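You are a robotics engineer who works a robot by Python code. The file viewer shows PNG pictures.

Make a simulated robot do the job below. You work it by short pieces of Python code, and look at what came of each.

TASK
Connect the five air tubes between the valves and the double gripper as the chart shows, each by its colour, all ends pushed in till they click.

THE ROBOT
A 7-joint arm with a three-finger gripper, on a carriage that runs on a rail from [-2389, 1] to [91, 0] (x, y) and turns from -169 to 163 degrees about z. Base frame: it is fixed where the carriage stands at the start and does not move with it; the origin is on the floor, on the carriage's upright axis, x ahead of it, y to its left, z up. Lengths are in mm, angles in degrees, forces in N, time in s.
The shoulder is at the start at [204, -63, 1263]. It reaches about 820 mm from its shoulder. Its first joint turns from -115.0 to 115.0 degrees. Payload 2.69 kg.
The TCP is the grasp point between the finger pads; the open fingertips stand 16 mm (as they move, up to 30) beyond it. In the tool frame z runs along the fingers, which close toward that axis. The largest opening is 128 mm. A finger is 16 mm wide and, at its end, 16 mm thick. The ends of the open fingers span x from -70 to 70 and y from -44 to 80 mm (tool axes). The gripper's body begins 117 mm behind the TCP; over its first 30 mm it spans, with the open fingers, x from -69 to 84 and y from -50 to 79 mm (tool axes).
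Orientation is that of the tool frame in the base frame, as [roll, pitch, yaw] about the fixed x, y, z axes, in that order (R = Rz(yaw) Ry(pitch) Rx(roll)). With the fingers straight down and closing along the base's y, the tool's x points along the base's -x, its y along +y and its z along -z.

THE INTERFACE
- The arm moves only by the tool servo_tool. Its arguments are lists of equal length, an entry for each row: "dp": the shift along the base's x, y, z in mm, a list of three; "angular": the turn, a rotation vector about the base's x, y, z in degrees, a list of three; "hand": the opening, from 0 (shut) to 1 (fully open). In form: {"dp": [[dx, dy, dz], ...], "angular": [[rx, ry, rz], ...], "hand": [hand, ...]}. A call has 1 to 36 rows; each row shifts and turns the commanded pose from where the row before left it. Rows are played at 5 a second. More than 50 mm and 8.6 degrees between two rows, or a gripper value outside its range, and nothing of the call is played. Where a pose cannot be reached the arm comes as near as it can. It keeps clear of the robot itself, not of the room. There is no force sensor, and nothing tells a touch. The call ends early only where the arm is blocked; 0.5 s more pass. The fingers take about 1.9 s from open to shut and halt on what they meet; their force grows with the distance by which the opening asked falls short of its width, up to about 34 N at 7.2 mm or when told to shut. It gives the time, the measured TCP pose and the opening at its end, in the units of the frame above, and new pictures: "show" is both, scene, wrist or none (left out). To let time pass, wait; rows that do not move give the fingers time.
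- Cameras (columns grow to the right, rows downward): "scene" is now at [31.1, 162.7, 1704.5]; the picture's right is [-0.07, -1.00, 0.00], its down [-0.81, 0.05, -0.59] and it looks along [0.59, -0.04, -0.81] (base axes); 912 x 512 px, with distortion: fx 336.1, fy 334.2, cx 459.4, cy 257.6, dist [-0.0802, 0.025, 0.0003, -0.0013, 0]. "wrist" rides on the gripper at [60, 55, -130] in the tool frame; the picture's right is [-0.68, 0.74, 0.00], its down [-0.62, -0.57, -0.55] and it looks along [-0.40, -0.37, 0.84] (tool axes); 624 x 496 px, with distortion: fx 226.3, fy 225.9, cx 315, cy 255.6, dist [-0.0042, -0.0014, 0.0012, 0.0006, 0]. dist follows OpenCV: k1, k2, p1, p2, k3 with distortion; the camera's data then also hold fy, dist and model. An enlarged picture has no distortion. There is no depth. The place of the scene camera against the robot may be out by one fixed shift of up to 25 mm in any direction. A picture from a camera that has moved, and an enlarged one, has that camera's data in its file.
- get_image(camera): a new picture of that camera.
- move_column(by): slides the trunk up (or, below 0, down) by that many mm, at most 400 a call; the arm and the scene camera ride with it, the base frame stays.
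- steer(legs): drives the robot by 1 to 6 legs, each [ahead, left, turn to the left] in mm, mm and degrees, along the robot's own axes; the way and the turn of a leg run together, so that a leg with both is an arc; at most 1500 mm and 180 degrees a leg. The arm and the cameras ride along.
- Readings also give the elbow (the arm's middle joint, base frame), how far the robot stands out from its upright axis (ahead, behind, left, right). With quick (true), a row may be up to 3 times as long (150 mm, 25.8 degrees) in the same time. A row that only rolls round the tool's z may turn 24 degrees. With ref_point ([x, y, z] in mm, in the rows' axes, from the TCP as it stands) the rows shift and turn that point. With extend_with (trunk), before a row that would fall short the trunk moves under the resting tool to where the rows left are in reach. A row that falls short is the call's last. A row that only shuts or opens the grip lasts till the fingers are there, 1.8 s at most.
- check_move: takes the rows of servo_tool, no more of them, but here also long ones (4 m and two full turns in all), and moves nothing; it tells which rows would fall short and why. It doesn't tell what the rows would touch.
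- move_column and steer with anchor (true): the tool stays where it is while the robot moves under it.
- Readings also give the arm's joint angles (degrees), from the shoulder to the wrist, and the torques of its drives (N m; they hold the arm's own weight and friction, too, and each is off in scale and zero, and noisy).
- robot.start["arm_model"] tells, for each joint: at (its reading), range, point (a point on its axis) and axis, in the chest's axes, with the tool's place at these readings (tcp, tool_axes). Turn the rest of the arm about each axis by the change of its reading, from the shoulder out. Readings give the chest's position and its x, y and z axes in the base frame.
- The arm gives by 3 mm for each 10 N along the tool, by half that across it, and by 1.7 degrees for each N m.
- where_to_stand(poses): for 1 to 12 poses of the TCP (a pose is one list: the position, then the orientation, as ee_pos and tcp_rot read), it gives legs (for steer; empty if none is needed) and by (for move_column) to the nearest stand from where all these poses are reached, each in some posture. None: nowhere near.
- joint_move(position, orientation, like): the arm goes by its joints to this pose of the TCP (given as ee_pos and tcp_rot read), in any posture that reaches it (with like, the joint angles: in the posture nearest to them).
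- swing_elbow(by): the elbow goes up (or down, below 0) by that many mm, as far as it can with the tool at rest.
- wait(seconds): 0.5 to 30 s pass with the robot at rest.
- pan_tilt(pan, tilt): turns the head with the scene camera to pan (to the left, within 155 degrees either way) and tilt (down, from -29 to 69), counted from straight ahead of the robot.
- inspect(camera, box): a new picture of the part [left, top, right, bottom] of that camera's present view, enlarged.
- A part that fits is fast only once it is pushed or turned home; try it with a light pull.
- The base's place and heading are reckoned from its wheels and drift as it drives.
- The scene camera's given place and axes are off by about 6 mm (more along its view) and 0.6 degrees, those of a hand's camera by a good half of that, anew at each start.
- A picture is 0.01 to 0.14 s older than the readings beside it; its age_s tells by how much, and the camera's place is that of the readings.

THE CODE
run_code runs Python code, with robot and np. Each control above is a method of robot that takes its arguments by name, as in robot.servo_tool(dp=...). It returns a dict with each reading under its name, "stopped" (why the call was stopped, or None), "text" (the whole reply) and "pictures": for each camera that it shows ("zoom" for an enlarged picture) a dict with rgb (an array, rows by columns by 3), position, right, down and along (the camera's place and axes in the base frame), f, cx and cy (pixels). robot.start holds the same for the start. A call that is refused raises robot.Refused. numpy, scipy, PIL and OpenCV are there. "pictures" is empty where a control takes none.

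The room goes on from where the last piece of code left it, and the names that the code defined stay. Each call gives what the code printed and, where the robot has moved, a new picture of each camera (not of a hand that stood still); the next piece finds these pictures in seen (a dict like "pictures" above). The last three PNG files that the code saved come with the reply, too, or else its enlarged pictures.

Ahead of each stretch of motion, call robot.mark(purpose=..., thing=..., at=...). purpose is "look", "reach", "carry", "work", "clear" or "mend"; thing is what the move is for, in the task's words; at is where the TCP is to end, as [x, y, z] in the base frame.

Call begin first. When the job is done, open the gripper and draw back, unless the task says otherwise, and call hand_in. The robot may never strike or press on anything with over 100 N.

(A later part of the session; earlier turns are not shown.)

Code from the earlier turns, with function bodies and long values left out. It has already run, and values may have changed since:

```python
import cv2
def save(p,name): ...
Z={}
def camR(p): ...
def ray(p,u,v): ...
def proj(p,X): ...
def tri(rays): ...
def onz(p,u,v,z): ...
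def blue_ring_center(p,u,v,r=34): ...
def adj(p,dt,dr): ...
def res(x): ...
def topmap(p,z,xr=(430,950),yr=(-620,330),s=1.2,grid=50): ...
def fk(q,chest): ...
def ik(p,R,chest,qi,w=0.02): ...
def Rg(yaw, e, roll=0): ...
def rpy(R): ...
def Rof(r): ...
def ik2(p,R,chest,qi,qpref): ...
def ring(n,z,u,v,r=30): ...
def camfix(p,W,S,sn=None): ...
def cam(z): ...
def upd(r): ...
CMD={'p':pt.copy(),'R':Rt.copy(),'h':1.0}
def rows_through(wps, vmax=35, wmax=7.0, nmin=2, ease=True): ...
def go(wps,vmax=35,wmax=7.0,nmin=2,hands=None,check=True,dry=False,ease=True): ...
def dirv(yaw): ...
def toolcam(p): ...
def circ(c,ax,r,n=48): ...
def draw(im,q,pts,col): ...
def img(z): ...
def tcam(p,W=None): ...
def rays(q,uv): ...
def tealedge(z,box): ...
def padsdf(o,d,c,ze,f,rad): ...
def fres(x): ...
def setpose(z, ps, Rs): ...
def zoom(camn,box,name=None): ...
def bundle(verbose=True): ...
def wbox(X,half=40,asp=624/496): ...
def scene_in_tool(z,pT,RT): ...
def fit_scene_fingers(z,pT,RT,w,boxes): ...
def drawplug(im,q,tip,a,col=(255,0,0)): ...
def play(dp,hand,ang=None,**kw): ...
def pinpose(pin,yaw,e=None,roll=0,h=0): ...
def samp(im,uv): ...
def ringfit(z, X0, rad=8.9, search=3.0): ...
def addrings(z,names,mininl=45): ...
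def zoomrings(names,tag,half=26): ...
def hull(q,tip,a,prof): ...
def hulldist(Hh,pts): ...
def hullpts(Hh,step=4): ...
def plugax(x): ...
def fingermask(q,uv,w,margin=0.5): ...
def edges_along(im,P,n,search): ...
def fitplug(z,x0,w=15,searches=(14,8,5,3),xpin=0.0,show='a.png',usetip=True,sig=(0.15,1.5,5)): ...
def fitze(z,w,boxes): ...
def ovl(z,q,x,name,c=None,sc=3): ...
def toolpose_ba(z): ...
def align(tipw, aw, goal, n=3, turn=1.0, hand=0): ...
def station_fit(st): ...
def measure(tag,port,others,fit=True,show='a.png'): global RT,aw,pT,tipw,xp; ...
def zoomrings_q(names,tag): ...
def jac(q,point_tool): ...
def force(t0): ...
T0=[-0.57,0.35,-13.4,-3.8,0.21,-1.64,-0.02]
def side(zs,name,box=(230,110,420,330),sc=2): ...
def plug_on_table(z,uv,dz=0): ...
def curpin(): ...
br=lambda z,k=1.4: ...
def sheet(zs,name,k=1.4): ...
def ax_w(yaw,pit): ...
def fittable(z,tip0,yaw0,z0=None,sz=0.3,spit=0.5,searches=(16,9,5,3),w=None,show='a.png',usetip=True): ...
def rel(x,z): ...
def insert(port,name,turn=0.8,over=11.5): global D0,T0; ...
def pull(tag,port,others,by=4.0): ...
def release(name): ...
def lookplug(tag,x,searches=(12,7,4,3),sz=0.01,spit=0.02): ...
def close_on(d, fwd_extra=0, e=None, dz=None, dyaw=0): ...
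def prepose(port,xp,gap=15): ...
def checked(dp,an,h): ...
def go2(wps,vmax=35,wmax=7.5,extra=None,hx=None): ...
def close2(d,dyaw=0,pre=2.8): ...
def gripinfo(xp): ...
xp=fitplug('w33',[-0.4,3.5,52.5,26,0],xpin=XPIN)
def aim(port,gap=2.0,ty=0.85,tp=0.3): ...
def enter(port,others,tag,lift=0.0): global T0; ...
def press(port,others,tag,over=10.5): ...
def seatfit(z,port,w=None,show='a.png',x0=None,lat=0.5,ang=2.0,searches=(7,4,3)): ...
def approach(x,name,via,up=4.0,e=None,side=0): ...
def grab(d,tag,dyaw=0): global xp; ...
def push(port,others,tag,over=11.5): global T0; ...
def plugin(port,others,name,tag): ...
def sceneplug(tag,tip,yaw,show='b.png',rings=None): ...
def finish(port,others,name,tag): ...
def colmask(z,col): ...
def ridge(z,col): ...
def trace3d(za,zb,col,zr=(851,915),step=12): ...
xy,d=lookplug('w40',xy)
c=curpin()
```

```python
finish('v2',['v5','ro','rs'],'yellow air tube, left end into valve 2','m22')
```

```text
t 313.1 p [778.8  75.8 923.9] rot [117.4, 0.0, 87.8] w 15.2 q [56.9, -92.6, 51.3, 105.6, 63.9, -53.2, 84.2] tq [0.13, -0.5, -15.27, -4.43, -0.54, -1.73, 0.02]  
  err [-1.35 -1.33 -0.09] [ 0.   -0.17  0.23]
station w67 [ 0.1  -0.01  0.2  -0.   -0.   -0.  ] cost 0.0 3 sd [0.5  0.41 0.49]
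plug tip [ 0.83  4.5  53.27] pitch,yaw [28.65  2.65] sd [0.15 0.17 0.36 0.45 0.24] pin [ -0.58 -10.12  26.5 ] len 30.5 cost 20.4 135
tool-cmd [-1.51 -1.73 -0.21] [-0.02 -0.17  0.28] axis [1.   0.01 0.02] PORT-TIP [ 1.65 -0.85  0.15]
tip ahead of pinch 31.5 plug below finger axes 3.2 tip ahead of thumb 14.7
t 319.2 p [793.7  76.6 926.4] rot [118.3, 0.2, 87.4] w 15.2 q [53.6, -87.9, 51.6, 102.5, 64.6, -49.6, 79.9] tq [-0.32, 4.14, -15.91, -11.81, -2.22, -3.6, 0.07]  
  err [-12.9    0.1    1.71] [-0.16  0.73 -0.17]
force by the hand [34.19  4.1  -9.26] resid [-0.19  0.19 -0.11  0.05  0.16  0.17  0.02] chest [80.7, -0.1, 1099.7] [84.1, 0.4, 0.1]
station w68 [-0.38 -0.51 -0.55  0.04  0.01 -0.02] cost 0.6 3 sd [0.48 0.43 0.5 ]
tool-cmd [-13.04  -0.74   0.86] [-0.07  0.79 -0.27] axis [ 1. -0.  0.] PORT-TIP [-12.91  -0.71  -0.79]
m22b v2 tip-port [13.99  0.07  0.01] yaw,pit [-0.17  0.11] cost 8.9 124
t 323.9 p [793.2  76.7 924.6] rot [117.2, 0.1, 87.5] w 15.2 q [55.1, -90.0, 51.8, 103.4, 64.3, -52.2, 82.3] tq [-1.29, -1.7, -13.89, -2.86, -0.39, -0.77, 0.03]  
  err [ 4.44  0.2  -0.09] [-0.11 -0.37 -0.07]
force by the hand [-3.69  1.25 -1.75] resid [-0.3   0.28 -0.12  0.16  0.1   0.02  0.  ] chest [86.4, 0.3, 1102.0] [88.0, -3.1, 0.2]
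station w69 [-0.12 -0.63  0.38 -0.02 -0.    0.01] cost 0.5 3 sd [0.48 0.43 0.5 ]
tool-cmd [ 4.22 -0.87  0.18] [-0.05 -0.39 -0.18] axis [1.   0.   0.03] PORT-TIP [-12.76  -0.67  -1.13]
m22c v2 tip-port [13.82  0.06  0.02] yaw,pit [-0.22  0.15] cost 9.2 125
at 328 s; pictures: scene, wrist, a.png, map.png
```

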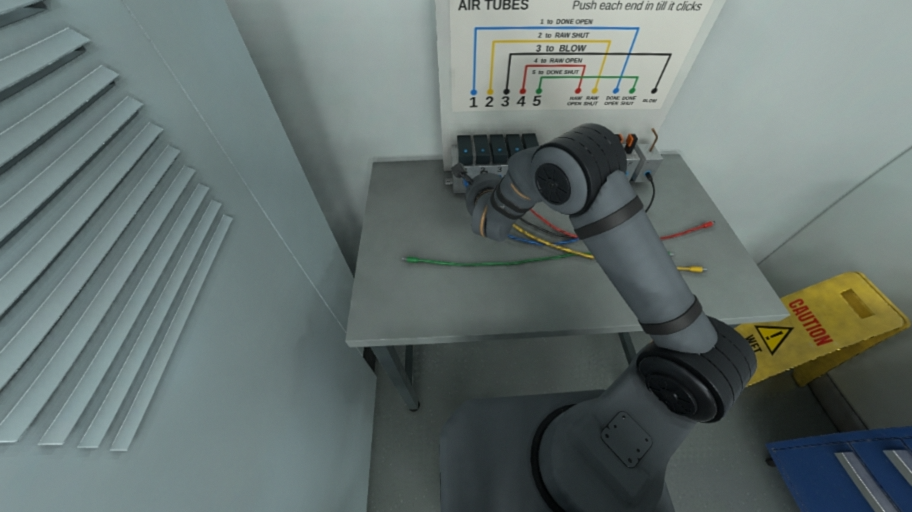

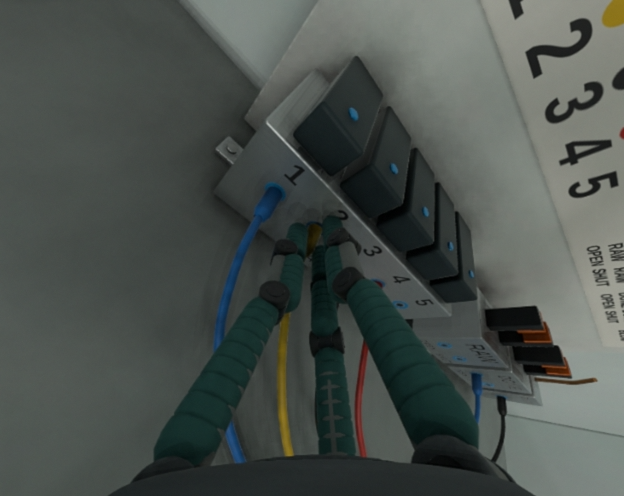

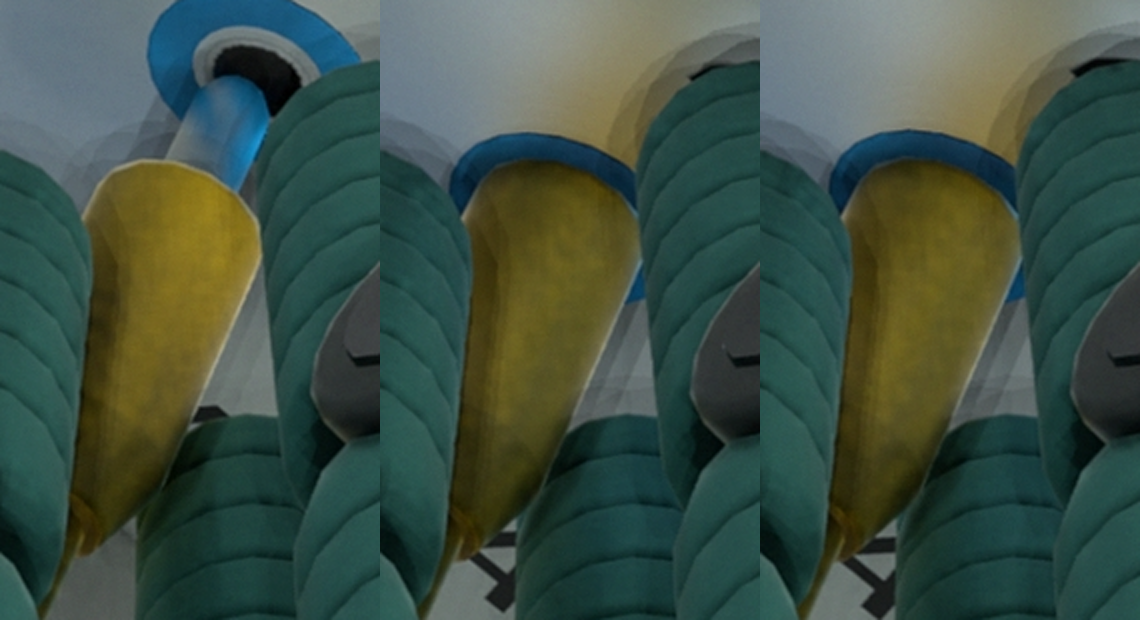

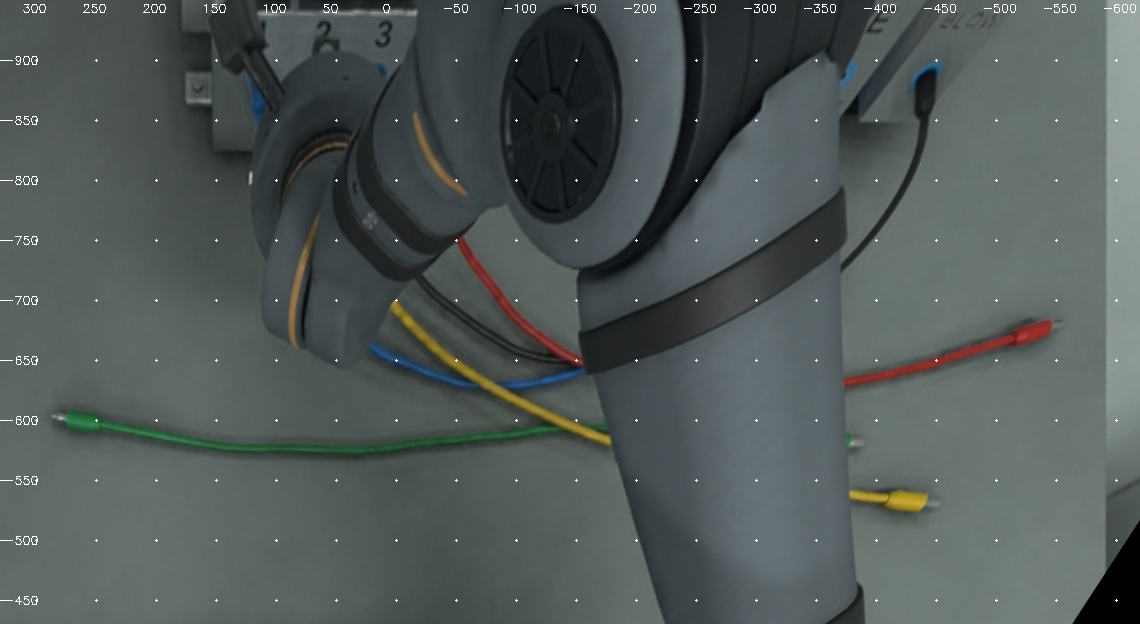

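```python
xr=sceneplug('s43',[680,-553],-73)
release('yellow air tube, left end')
c=curpin();E=24
approach(xr,'red air tube, right end',[(c+[-24,0,34],-2),([735,-180,965],-25),([690,-450,925],-66)])
xr,d=lookplug('w43',xr)
```

```text
s43 tip [ 678.85 -551.67  856.47] yaw,pit [-73.13   0.  ] cost 19.7 112
t 332.1 p [788.9  77.6 925.6] rot [117.6, 0.0, 87.3] w 24.1 q [55.1, -90.4, 51.5, 104.0, 64.7, -52.1, 82.3] tq [-0.63, 0.38, -15.11, -4.69, -0.58, -1.55, -0.05]  
  err [0.14 1.1  0.91] [ 0.01  0.03 -0.27]
t 336.8 p [ 663.4 -502.   879.6] rot [113.8, 0.3, 16.9] w 24.1 q [73.4, -58.3, 67.4, 86.4, 89.3, -64.3, 79.9] tq [0.47, 0.01, -16.04, -3.96, -0.84, -1.59, -0.02]  
  err [-0.99  2.   -0.09] [-0.28  0.23  0.03]
w43 tip [ 680.57 -551.69  856.47] yaw,pit [-71.74   0.  ] cost 13.4 137
pinch point from hand pin: fwd 1.5 left 1.6 up -3.4 dyaw 1.4 tool-cmd [-0.97  0.83 -0.65]
at 337 s; pictures: scene, wrist, b.png, a.png
```

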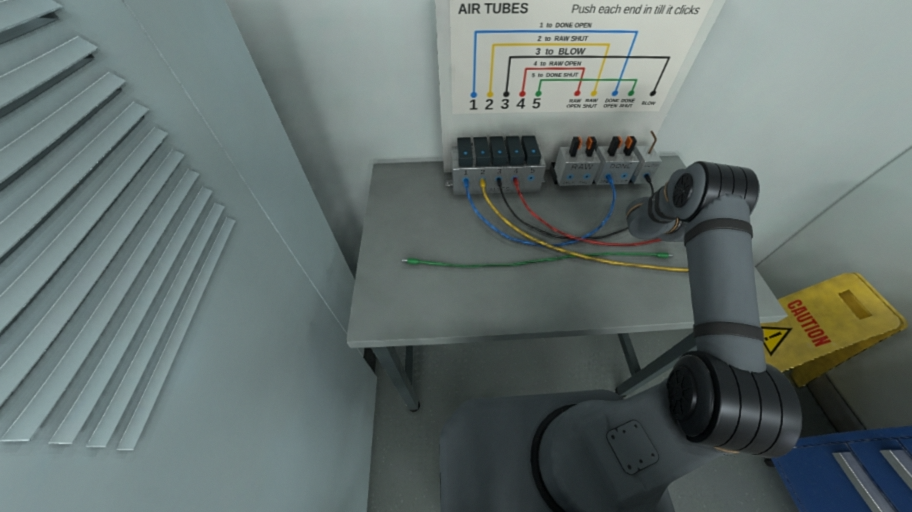

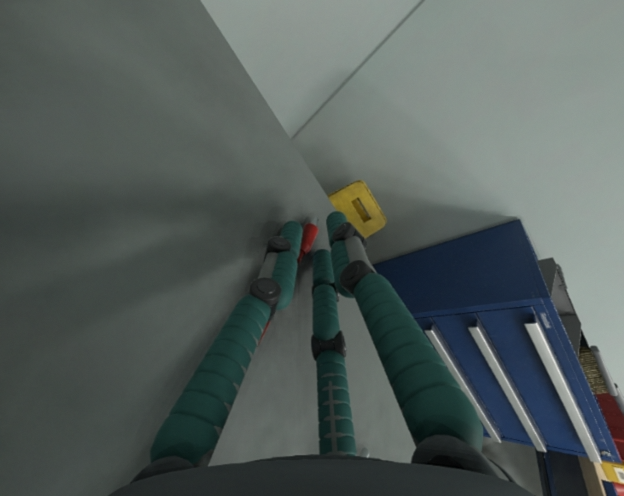

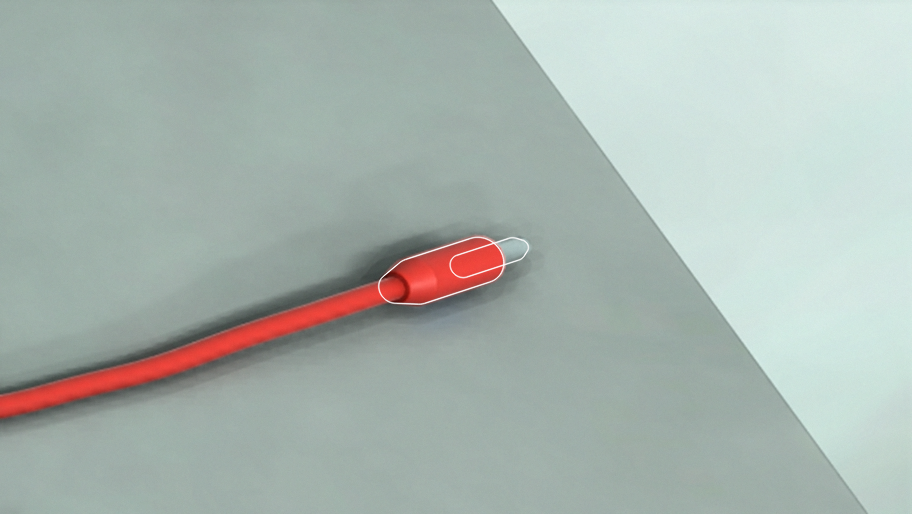

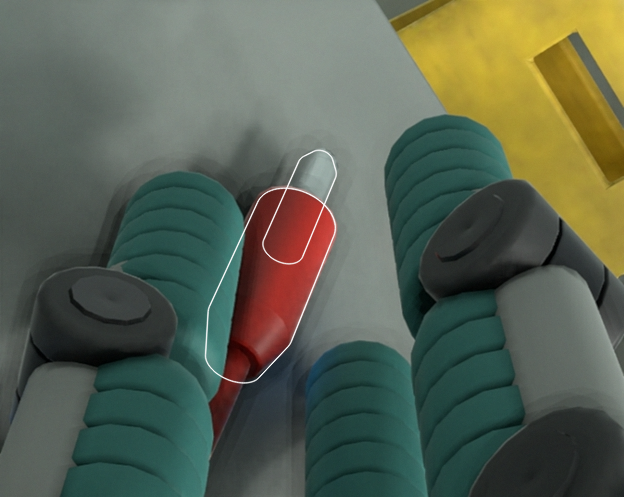

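```python
grab(d,'w44',dyaw=0.5)
c=curpin()
robot.mark(purpose='carry',thing='red air tube, right end to RAW OPEN',at=list(prepose('ro',xp,10)[0]))
go2([pinpose(c+[-2,10,40],-70),pinpose([695,-410,1000],-50),pinpose([722,-255,1020],-18),pinpose([750,-180,945],-2),prepose('ro',xp,10)],vmax=36)
measure('m23','ro',['v5','ro','rs','ds']);gripinfo(xp)
```

```text
t 342.6 p [ 667.1 -504.9  875.8] rot [113.8, 0.1, 17.2] w 14.9 q [73.3, -57.7, 68.1, 85.5, 88.5, -63.9, 80.0] tq [-0.22, 0.18, -13.91, -3.12, -0.41, -0.67, 0.0]  
  err [0.85 0.16 2.31] [-0.22  0.04 -0.17]
plug tip [-0.76  3.05 53.46] pitch,yaw [26.07 -0.46] sd [0.19 0.22 0.47 0.54 0.25] pin [ -0.52 -10.14  26.5 ] len 30.0 cost 27.0 122
tip ahead of pinch 31.2 plug below finger axes 3.2 tip ahead of thumb 15.5
t 347.5 p [ 771.2 -172.3  926.4] rot [116.0, -0.2, 89.9] w 14.9 q [86.8, -84.2, 52.7, 106.3, 9.9, -50.1, 104.6] tq [-0.06, -0.67, -15.03, -4.69, -0.17, -1.8, 0.03]  
  err [ 0.74 -0.74  2.28] [ 0.2  -0.07 -0.1 ]
station w73 [-0.47 -0.19 -0.58 -0.02  0.02  0.04] cost 0.5 3 sd [0.22 0.23 0.24]
plug tip [ 0.16  3.19 53.35] pitch,yaw [26.68  1.44] sd [0.15 0.17 0.37 0.43 0.23] pin [ -0.59 -10.3   26.5 ] len 30.1 cost 14.4 130
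tool-cmd [ 0.27 -1.07  0.64] [ 0.11 -0.08 -0.08] axis [1.   0.02 0.01] PORT-TIP [ 9.74  0.18 -0.89]
tip ahead of pinch 31.1 plug below finger axes 3.4 tip ahead of thumb 15.2
at 351 s; pictures: scene, wrist, b.png, a.png
```

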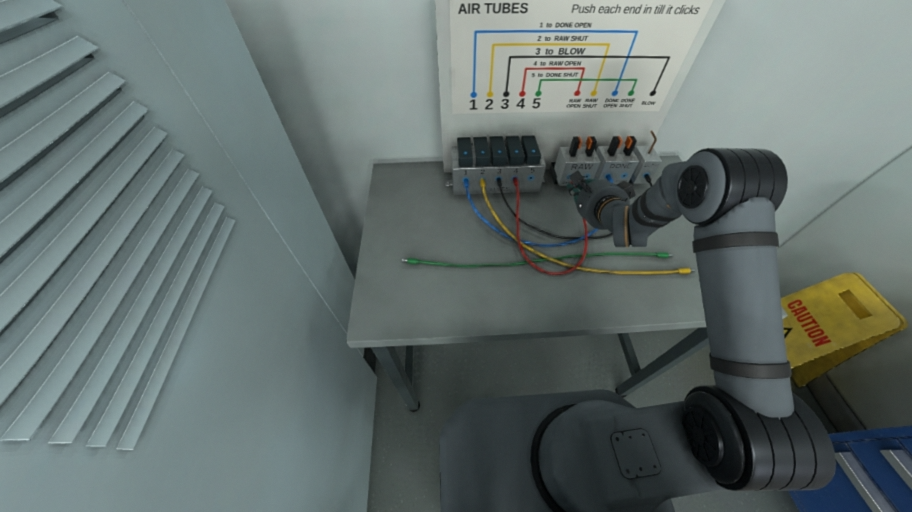

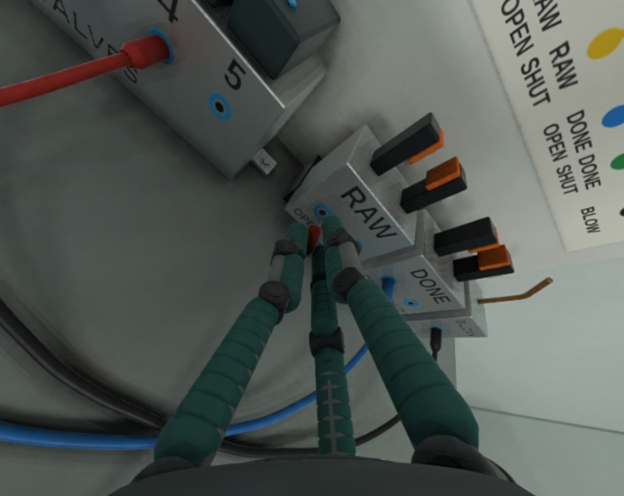

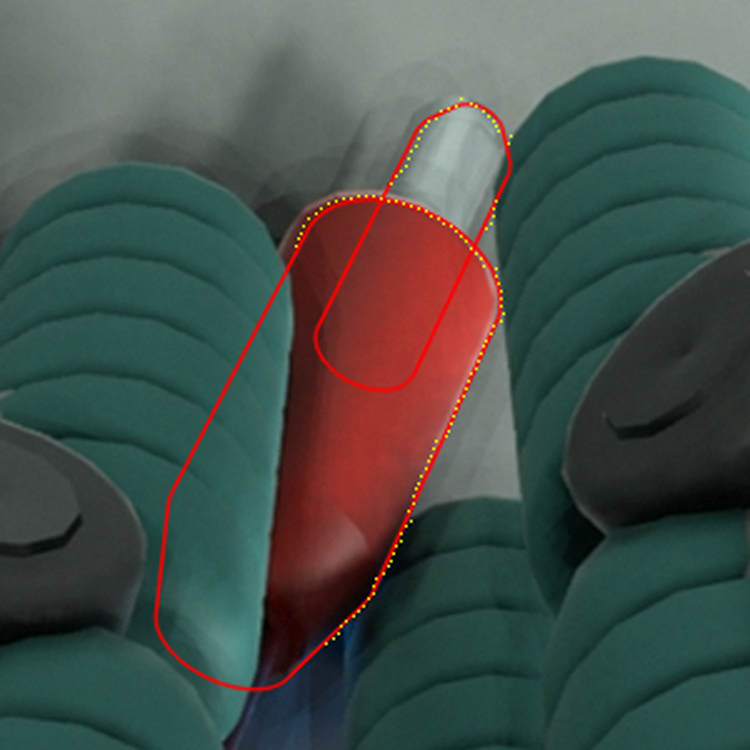

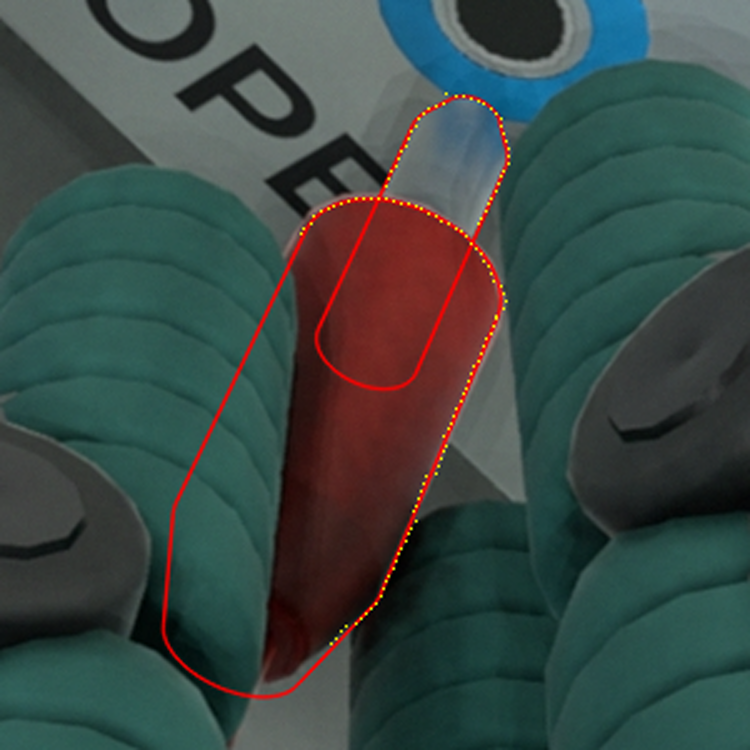

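```python
finish('ro',['v5','ds'],'red air tube, right end into RAW OPEN','m24')
```

```text
t 352.7 p [ 779.3 -171.   923.6] rot [115.9, -0.2, 89.0] w 14.9 q [85.5, -83.9, 53.4, 105.0, 12.2, -49.4, 103.4] tq [0.28, -0.02, -15.59, -4.61, -0.15, -1.76, 0.05]  
  err [ 1.03 -0.61  0.19] [ 0.19 -0.38  0.16]
station w74 [-0.58 -0.05 -0.02 -0.03  0.01  0.01] cost 0.2 2 sd [0.26 0.32 0.26]
plug tip [ 0.08  3.11 53.55] pitch,yaw [26.62  1.28] sd [0.16 0.17 0.37 0.45 0.23] pin [ -0.6  -10.45  26.5 ] len 30.3 cost 14.8 130
tool-cmd [ 0.09 -1.03  0.3 ] [ 0.16 -0.3   0.15] axis [1.   0.   0.01] PORT-TIP [ 1.97 -0.17  0.32]
tip ahead of pinch 31.2 plug below finger axes 3.5 tip ahead of thumb 15.4
t 358.2 p [ 793.4 -169.7  924. ] rot [116.9, -0.2, 89.0] w 14.9 q [82.2, -80.4, 54.0, 101.6, 10.5, -44.8, 102.4] tq [-3.18, 1.17, -17.11, -11.6, 0.12, -3.47, -0.02]  
  err [-11.64   0.75  -0.02] [0.21 0.62 0.16]
force by the hand [28.15 -2.27 -6.63] resid [-0.15  0.17 -0.1   0.07 -0.08  0.16 -0.06] chest [82.5, 0.5, 1107.1] [87.5, -3.1, 0.2]
station w75 [ 0.4  -0.35  0.01  0.02 -0.01 -0.02] cost 0.2 2 sd [0.26 0.31 0.25]
tool-cmd [-11.38  -1.03   0.34] [0.24 0.67 0.11] axis [ 1.    0.   -0.01] PORT-TIP [-12.97  -0.11   0.51]
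m24b ro tip-port [13.53  0.22 -0.09] yaw,pit [ 0.22 -0.11] cost 5.3 124
t 362.3 p [ 793.1 -169.7  923.8] rot [116.0, -0.1, 88.9] w 14.9 q [83.5, -81.8, 53.9, 102.7, 11.8, -47.5, 102.8] tq [0.88, -0.51, -14.57, -3.0, -0.1, -1.09, 0.04]  
  err [ 4.24  0.75 -0.22] [ 0.1  -0.28  0.06]
force by the hand [-5.08  0.6   0.05] resid [ 0.12 -0.18  0.03 -0.11  0.15  0.1  -0.01] chest [86.8, -0.2, 1107.1] [88.0, -3.1, 0.2]
station w76 [ 0.77 -0.18  0.51  0.03 -0.02 -0.04] cost 0.7 2 sd [0.26 0.31 0.26]
tool-cmd [ 4.44 -0.87  0.09] [ 0.09 -0.35  0.01] axis [1.   0.   0.01] PORT-TIP [-12.99  -0.13  -0.12]
m24c ro tip-port [13.62  0.19 -0.08] yaw,pit [ 0.18 -0.07] cost 6.5 125
at 366 s; pictures: scene, wrist, a.png, map.png
```

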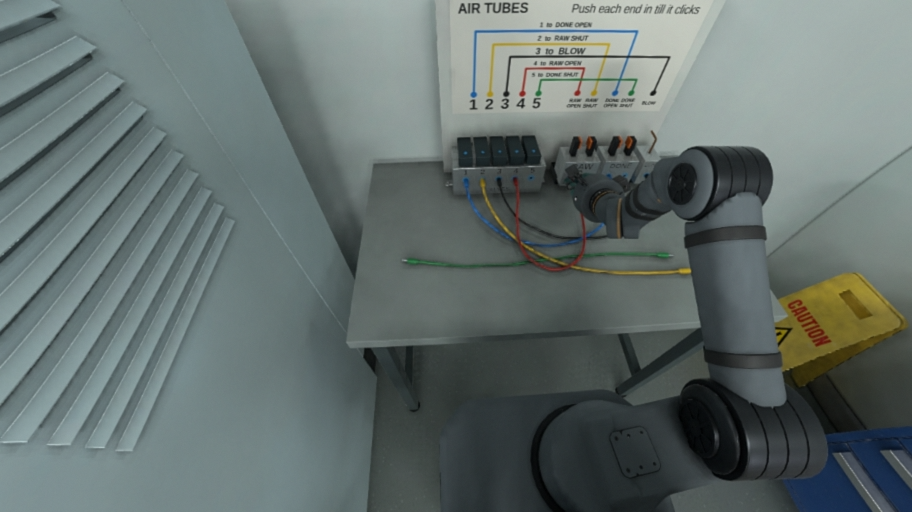

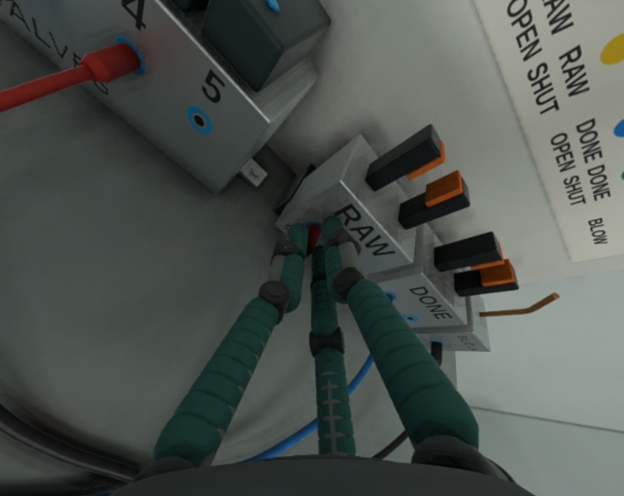

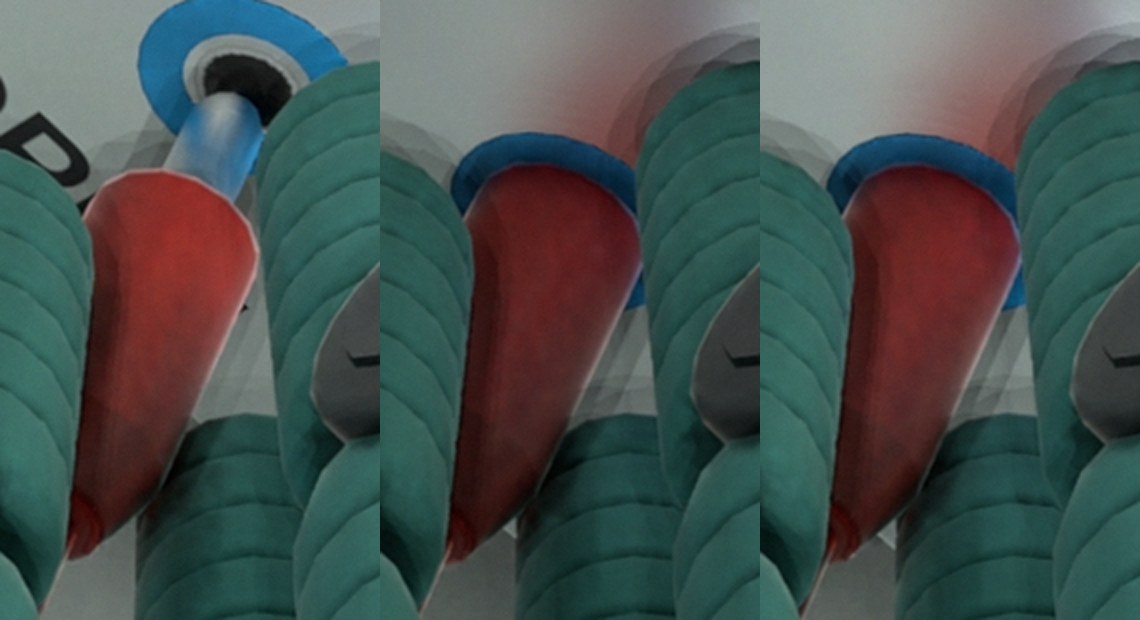

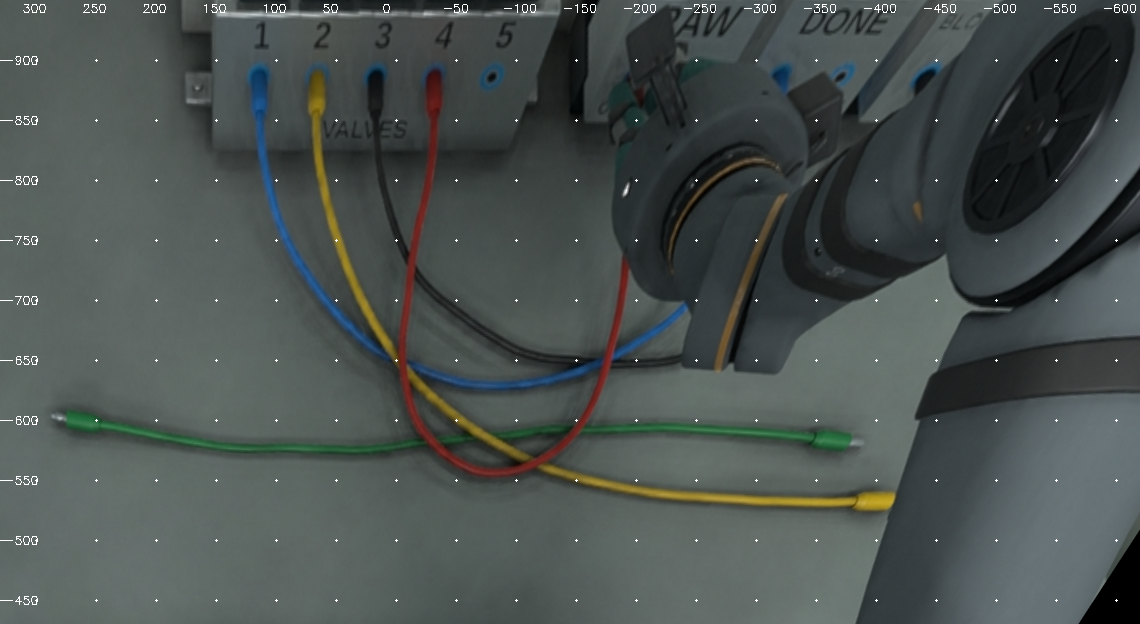

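```python
xy=sceneplug('s44',[532,-423],-89)
release('red air tube, right end')
c=curpin();E=24
approach(xy,'yellow air tube, right end',[(c+[-24,0,34],-2),([660,-290,950],-45),([560,-372,915],-82)],up=11)
xy,d=lookplug('w45',xy,searches=(16,9,5,3))
```

```text
s44 tip [ 531.15 -422.96  856.47] yaw,pit [-90.76   0.  ] cost 40.1 113
t 370.0 p [ 789.4 -170.4  925. ] rot [116.4, -0.1, 88.9] w 24.2 q [83.6, -81.9, 53.6, 103.2, 11.6, -47.1, 102.8] tq [-0.26, 0.17, -15.15, -5.04, -0.05, -1.6, 0.02]  
  err [0.54 0.05 0.98] [0.1  0.12 0.06]
t 373.5 p [ 533.7 -375.   887. ] rot [113.9, 0.0, -0.8] w 24.2 q [80.2, -85.7, 61.2, 102.8, 126.4, -81.5, 96.1] tq [0.37, -0.25, -13.74, -1.79, -0.7, -1.59, 0.0]  
  err [ 1.89 -1.85  0.31] [-0.1   0.   -0.04]
w45 tip [ 531.35 -420.96  856.47] yaw,pit [-91.92   0.  ] cost 16.6 112
pinch point from hand pin: fwd -3.3 left 0.0 up -10.7 dyaw -1.1 tool-cmd [ 0.77 -1.26 -0.28]
at 374 s; pictures: scene, wrist, b.png, a.png
```

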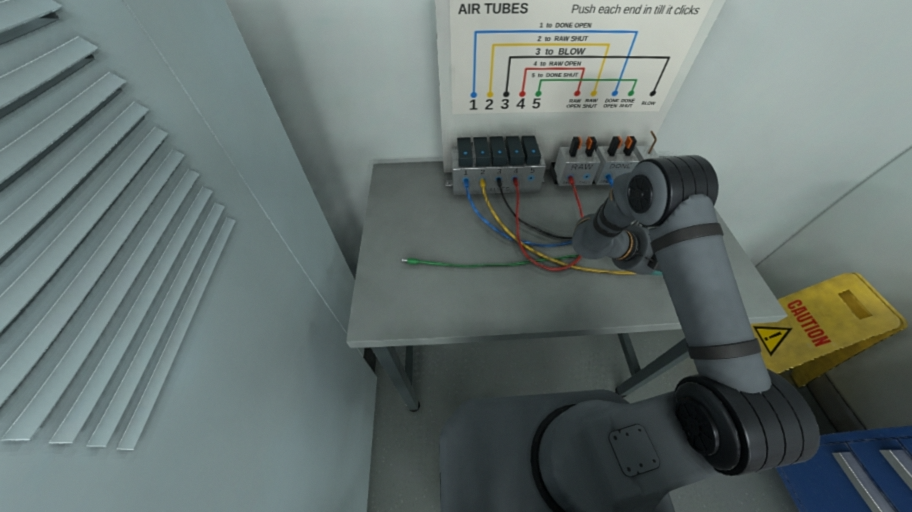

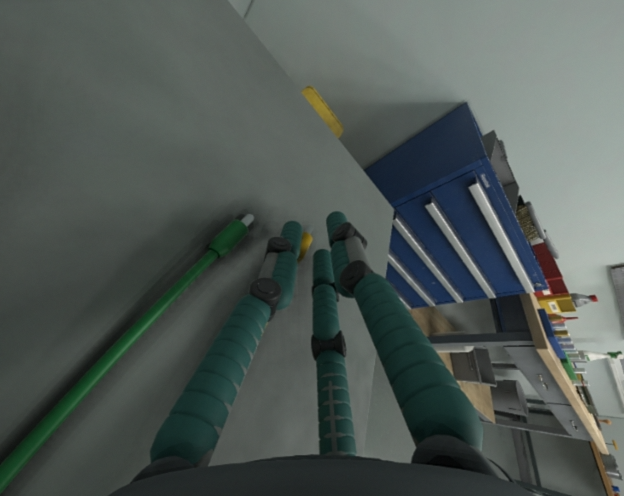

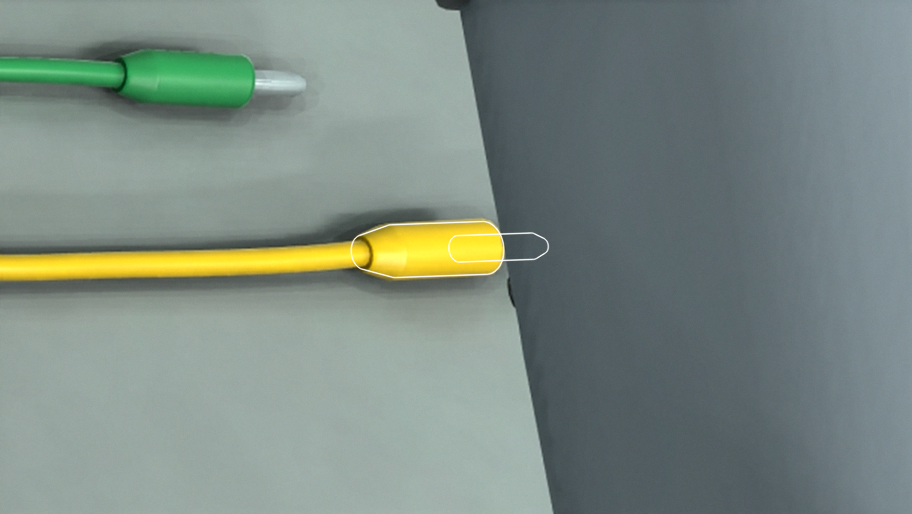

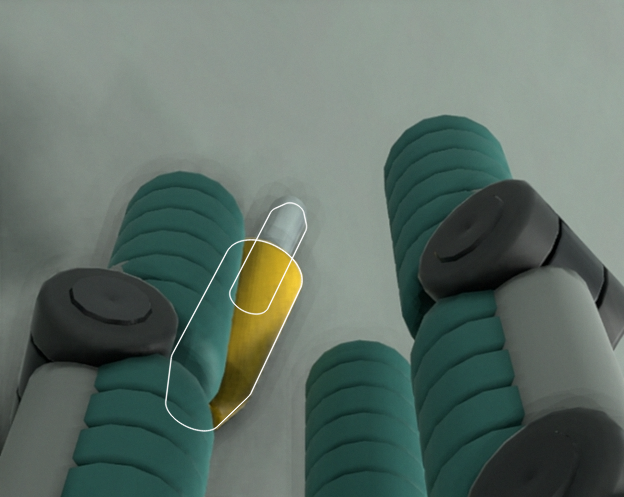

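```python
grab(d+[0,0.0,0],'w46',dyaw=-0.5)
c=curpin()
robot.mark(purpose='carry',thing='yellow air tube, right end to RAW SHUT',at=list(prepose('rs',xp,10)[0]))
go2([pinpose(c+[8,3,36],-86),pinpose([640,-315,948],-48),pinpose([738,-230,930],-7),prepose('rs',xp,10)],vmax=32)
measure('m25','rs',['v5','rs','ds']);gripinfo(xp)
```

```text
t 379.4 p [ 532.3 -371.1  875.5] rot [113.8, 0.0, -1.1] w 15.2 q [79.4, -85.4, 63.3, 101.9, 126.6, -81.4, 97.5] tq [-0.32, 0.04, -12.02, -1.42, -0.2, -0.37, 0.04]  
  err [ 0.24 -1.22  2.36] [-0.2   0.    0.16]
plug tip [ 0.78  4.19 52.9 ] pitch,yaw [27.51  2.49] sd [0.18 0.18 0.43 0.45 0.27] pin [-0.51 -9.56 26.5 ] len 29.8 cost 18.5 132
tip ahead of pinch 31.1 plug below finger axes 2.7 tip ahead of thumb 14.8
t 384.1 p [ 769.  -221.1  925.6] rot [117.7, 0.1, 89.8] w 15.2 q [85.3, -75.4, 51.7, 105.8, -1.0, -46.8, 107.7] tq [0.22, -0.39, -15.36, -4.68, 0.17, -1.73, -0.04]  
  err [-1.99  0.02  1.52] [-0.1   0.19 -0.2 ]
station w80 [ 0.34 -0.44  0.32 -0.04 -0.01 -0.03] cost 0.6 3 sd [0.2  0.26 0.21]
plug tip [ 1.18  5.08 52.1 ] pitch,yaw [29.51  3.31] sd [0.16 0.19 0.39 0.48 0.27] pin [-0.53 -9.41 26.5 ] len 29.5 cost 19.1 129
tool-cmd [-1.17 -0.1   1.26] [-0.12  0.13 -0.26] axis [1.   0.05 0.03] PORT-TIP [11.5  -0.03 -2.31]
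tip ahead of pinch 30.8 plug below finger axes 2.6 tip ahead of thumb 13.6
at 387 s; pictures: scene, wrist, b.png, a.png
```

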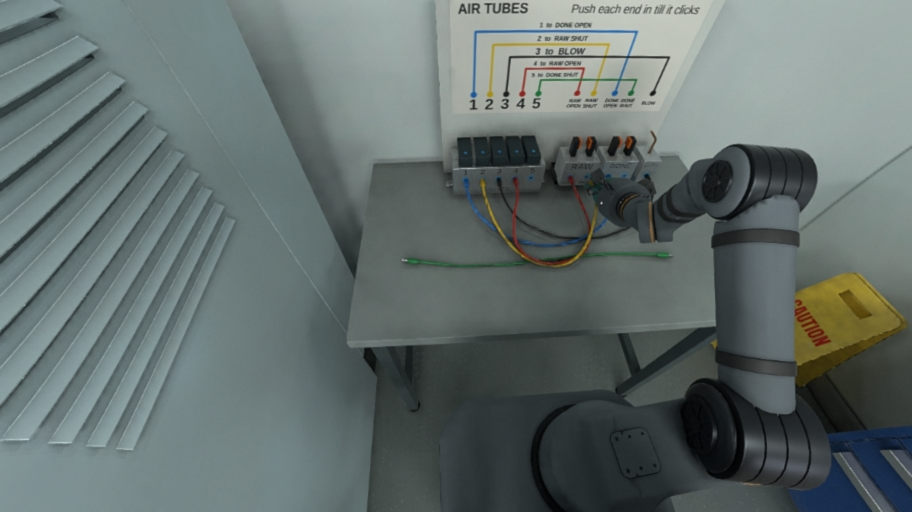

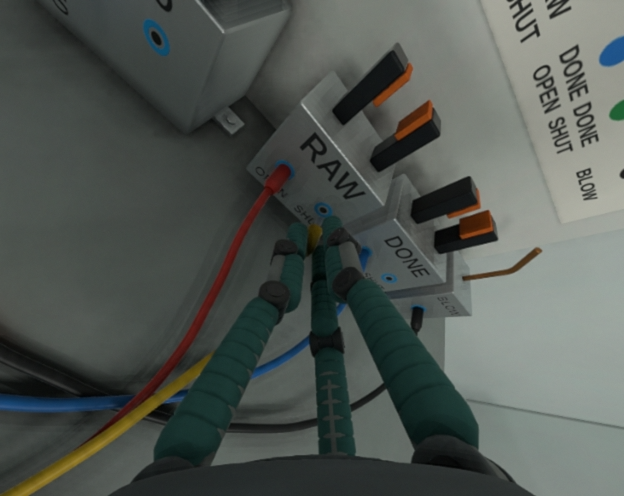

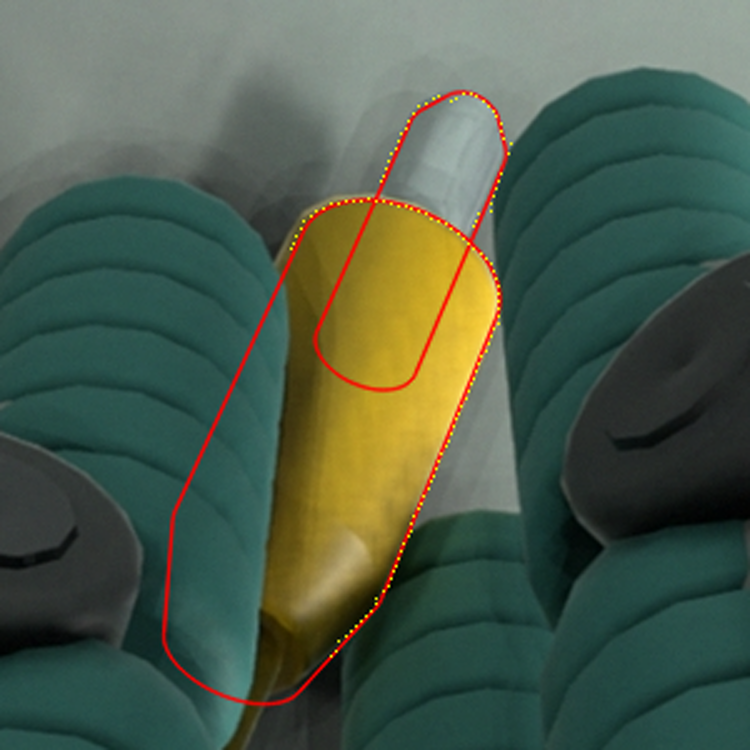

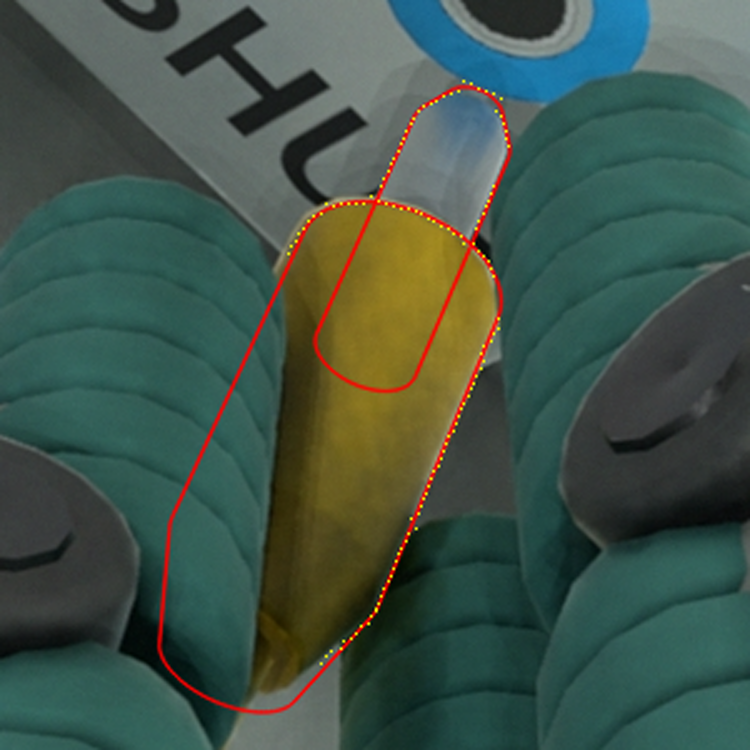

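```python
aim.__defaults__=(2.0,0.7,0.0)
finish('rs',['v5','ds'],'yellow air tube, right end into RAW SHUT','m26')
```

```text
t 388.6 p [ 780.2 -218.5  923.2] rot [117.5, 0.1, 87.9] w 15.2 q [83.7, -75.3, 52.6, 104.3, 3.4, -45.9, 105.7] tq [-0.03, 0.08, -15.21, -4.99, 0.04, -1.63, 0.0]  
  err [-0.29  0.84  1.42] [-0.1  -0.01  0.04]
station w81 [ 0.08  0.08 -0.1   0.01  0.   -0.  ] cost 0.0 2 sd [0.21 0.36 0.22]
plug tip [ 0.77  4.55 52.71] pitch,yaw [28.01  2.46] sd [0.17 0.18 0.42 0.42 0.24] pin [-0.51 -9.39 26.5 ] len 29.7 cost 21.0 127
tool-cmd [-1.08 -0.09  0.92] [-0.04  0.08  0.03] axis [1.   0.01 0.01] PORT-TIP [1.61 0.14 1.05]
tip ahead of pinch 31.1 plug below finger axes 2.6 tip ahead of thumb 14.5
t 394.4 p [ 790.9 -217.9  921.8] rot [119.1, -0.1, 87.8] w 15.2 q [80.5, -72.1, 53.1, 101.2, 1.0, -40.9, 105.5] tq [-4.2, 0.88, -18.9, -14.54, 0.63, -4.54, 0.07]  
  err [-16.     1.14  -1.2 ] [ 0.16  1.59 -0.06]
force by the hand [32.15 -4.38 -4.77] resid [-0.03  0.07 -0.02 -0.   -0.16  0.06  0.09] chest [80.1, 0.8, 1106.8] [83.9, 0.5, 0.3]
station w82 [ 0.06  0.07  0.72 -0.01 -0.01  0.01] cost 0.3 2 sd [0.21 0.35 0.2 ]
tool-cmd [-16.14  -0.08  -0.74] [ 0.14  1.58 -0.08] axis [ 1.    0.   -0.02] PORT-TIP [-9.18 -0.14  2.76]
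m26b rs tip-port [13.05  0.07 -0.04] yaw,pit [-0.25  0.05] cost 13.8 111
t 398.5 p [ 788.8 -217.9  925. ] rot [117.4, 0.1, 88.0] w 15.2 q [82.4, -74.1, 53.0, 103.0, 2.9, -45.2, 105.7] tq [1.62, 0.6, -15.07, -3.03, 0.14, -0.97, -0.01]  
  err [2.84 1.14 2.  ] [-0.1  -0.11  0.14]
force by the hand [-8.14  0.08  2.19] resid [-0.09  0.05 -0.07  0.03  0.09  0.14 -0.01] chest [86.4, -0.4, 1106.4] [84.3, 0.5, 0.3]
station w83 [-0.87 -0.57 -0.14 -0.    0.01 -0.03] cost 0.7 2 sd [0.21 0.36 0.21]
tool-cmd [0.4  0.21 0.86] [-0.09 -0.1   0.13] axis [1.   0.01 0.01] PORT-TIP [-5.4  -0.53 -0.28]
m26c rs tip-port [13.23 -0.16  0.16] yaw,pit [-0.08  0.54] cost 12.6 114
at 402 s; pictures: scene, wrist, a.png, map.png
```

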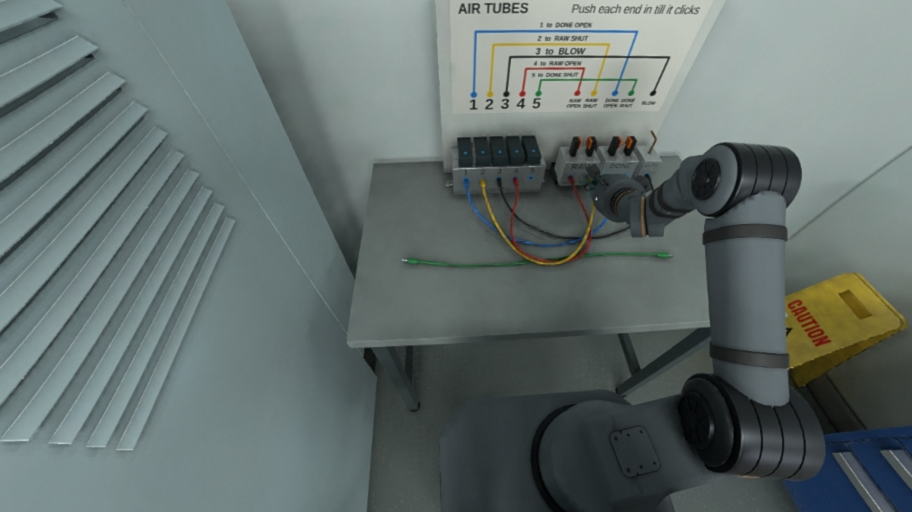

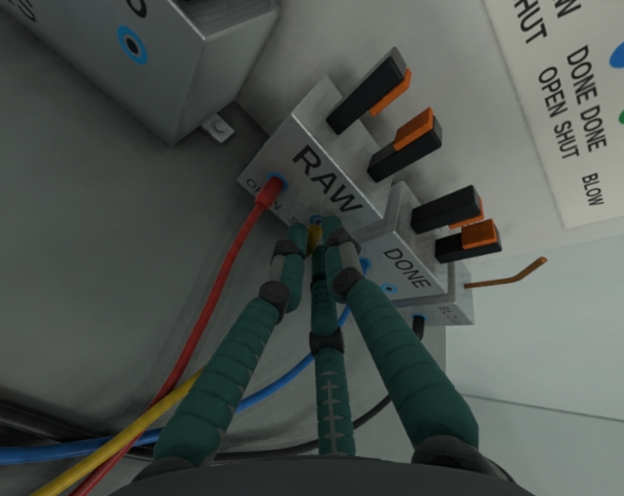

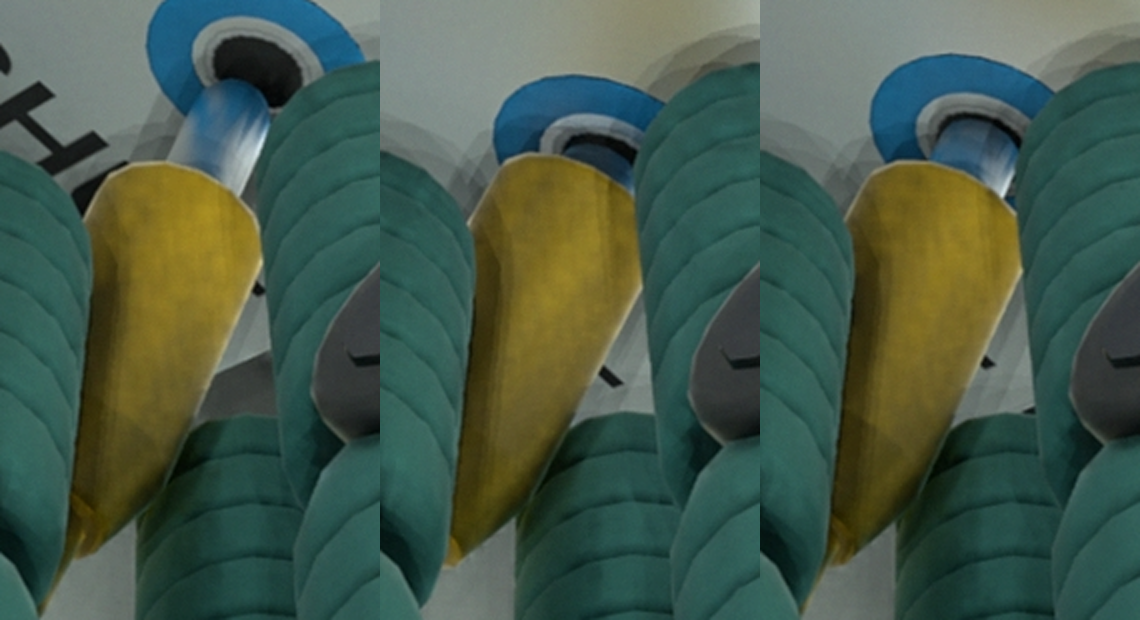

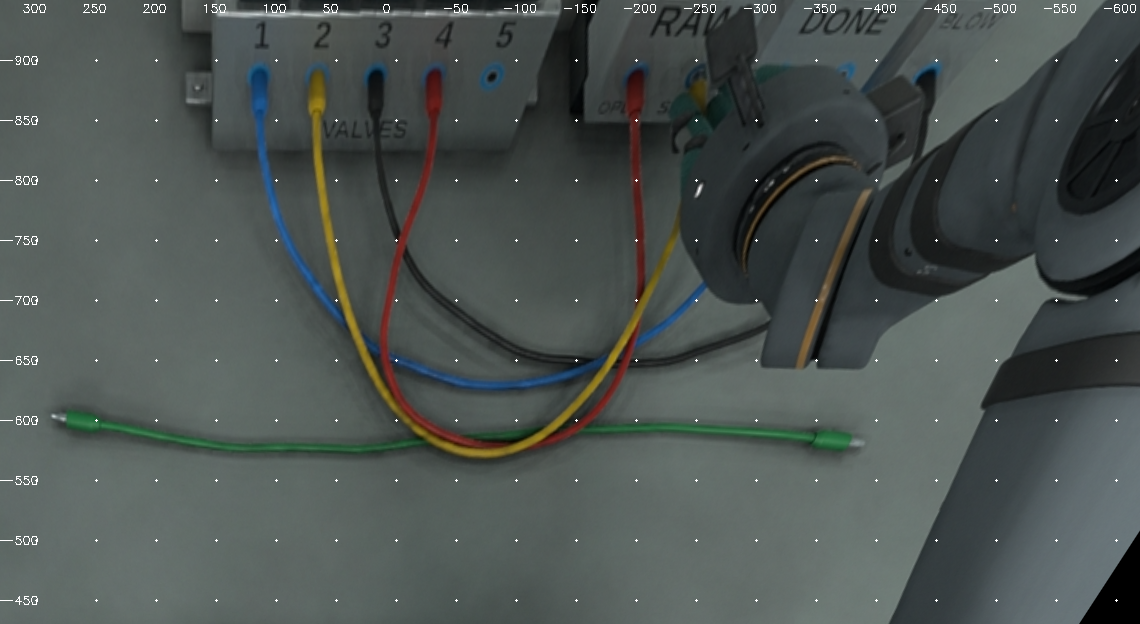

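```python
robot.mark(purpose='work',thing='yellow air tube, right end into RAW SHUT',at=list(CMD['p']+[8,0,0]))
play([[-4.5,0,0],[-4,0,0]],[0,0]);force(T0)
measure('m27','rs',['v5','ds']);gripinfo(xp)
```

```text
t 403.5 p [ 778.2 -218.2  922.2] rot [117.6, 0.1, 87.8] w 15.2 q [83.8, -75.3, 52.4, 105.1, 3.5, -46.4, 105.8] tq [-0.52, 0.47, -15.36, -5.09, -0.01, -1.53, -0.01]  
  err [ 0.74  0.84 -0.8 ] [-0.1   0.09 -0.06]
force by the hand [ 1.29 -0.19 -0.45] resid [-0.33  0.35 -0.17  0.19 -0.08  0.15 -0.01] chest [84.3, 0.2, 1108.0] [84.1, 0.5, 0.3]
station w84 [-0.84 -0.38  0.68 -0.03  0.    0.  ] cost 0.8 2 sd [0.21 0.36 0.22]
plug tip [ 1.28  6.04 51.34] pitch,yaw [32.13  3.58] sd [0.15 0.18 0.37 0.46 0.25] pin [-0.55 -9.56 26.5 ] len 29.4 cost 23.5 125
tool-cmd [-0.52 -0.33 -0.16] [-0.1   0.12 -0.02] axis [1.   0.03 0.08] PORT-TIP [ 4.61 -0.4  -1.03]
tip ahead of pinch 30.5 plug below finger axes 2.8 tip ahead of thumb 12.2
at 406 s; pictures: scene, wrist, a.png
```

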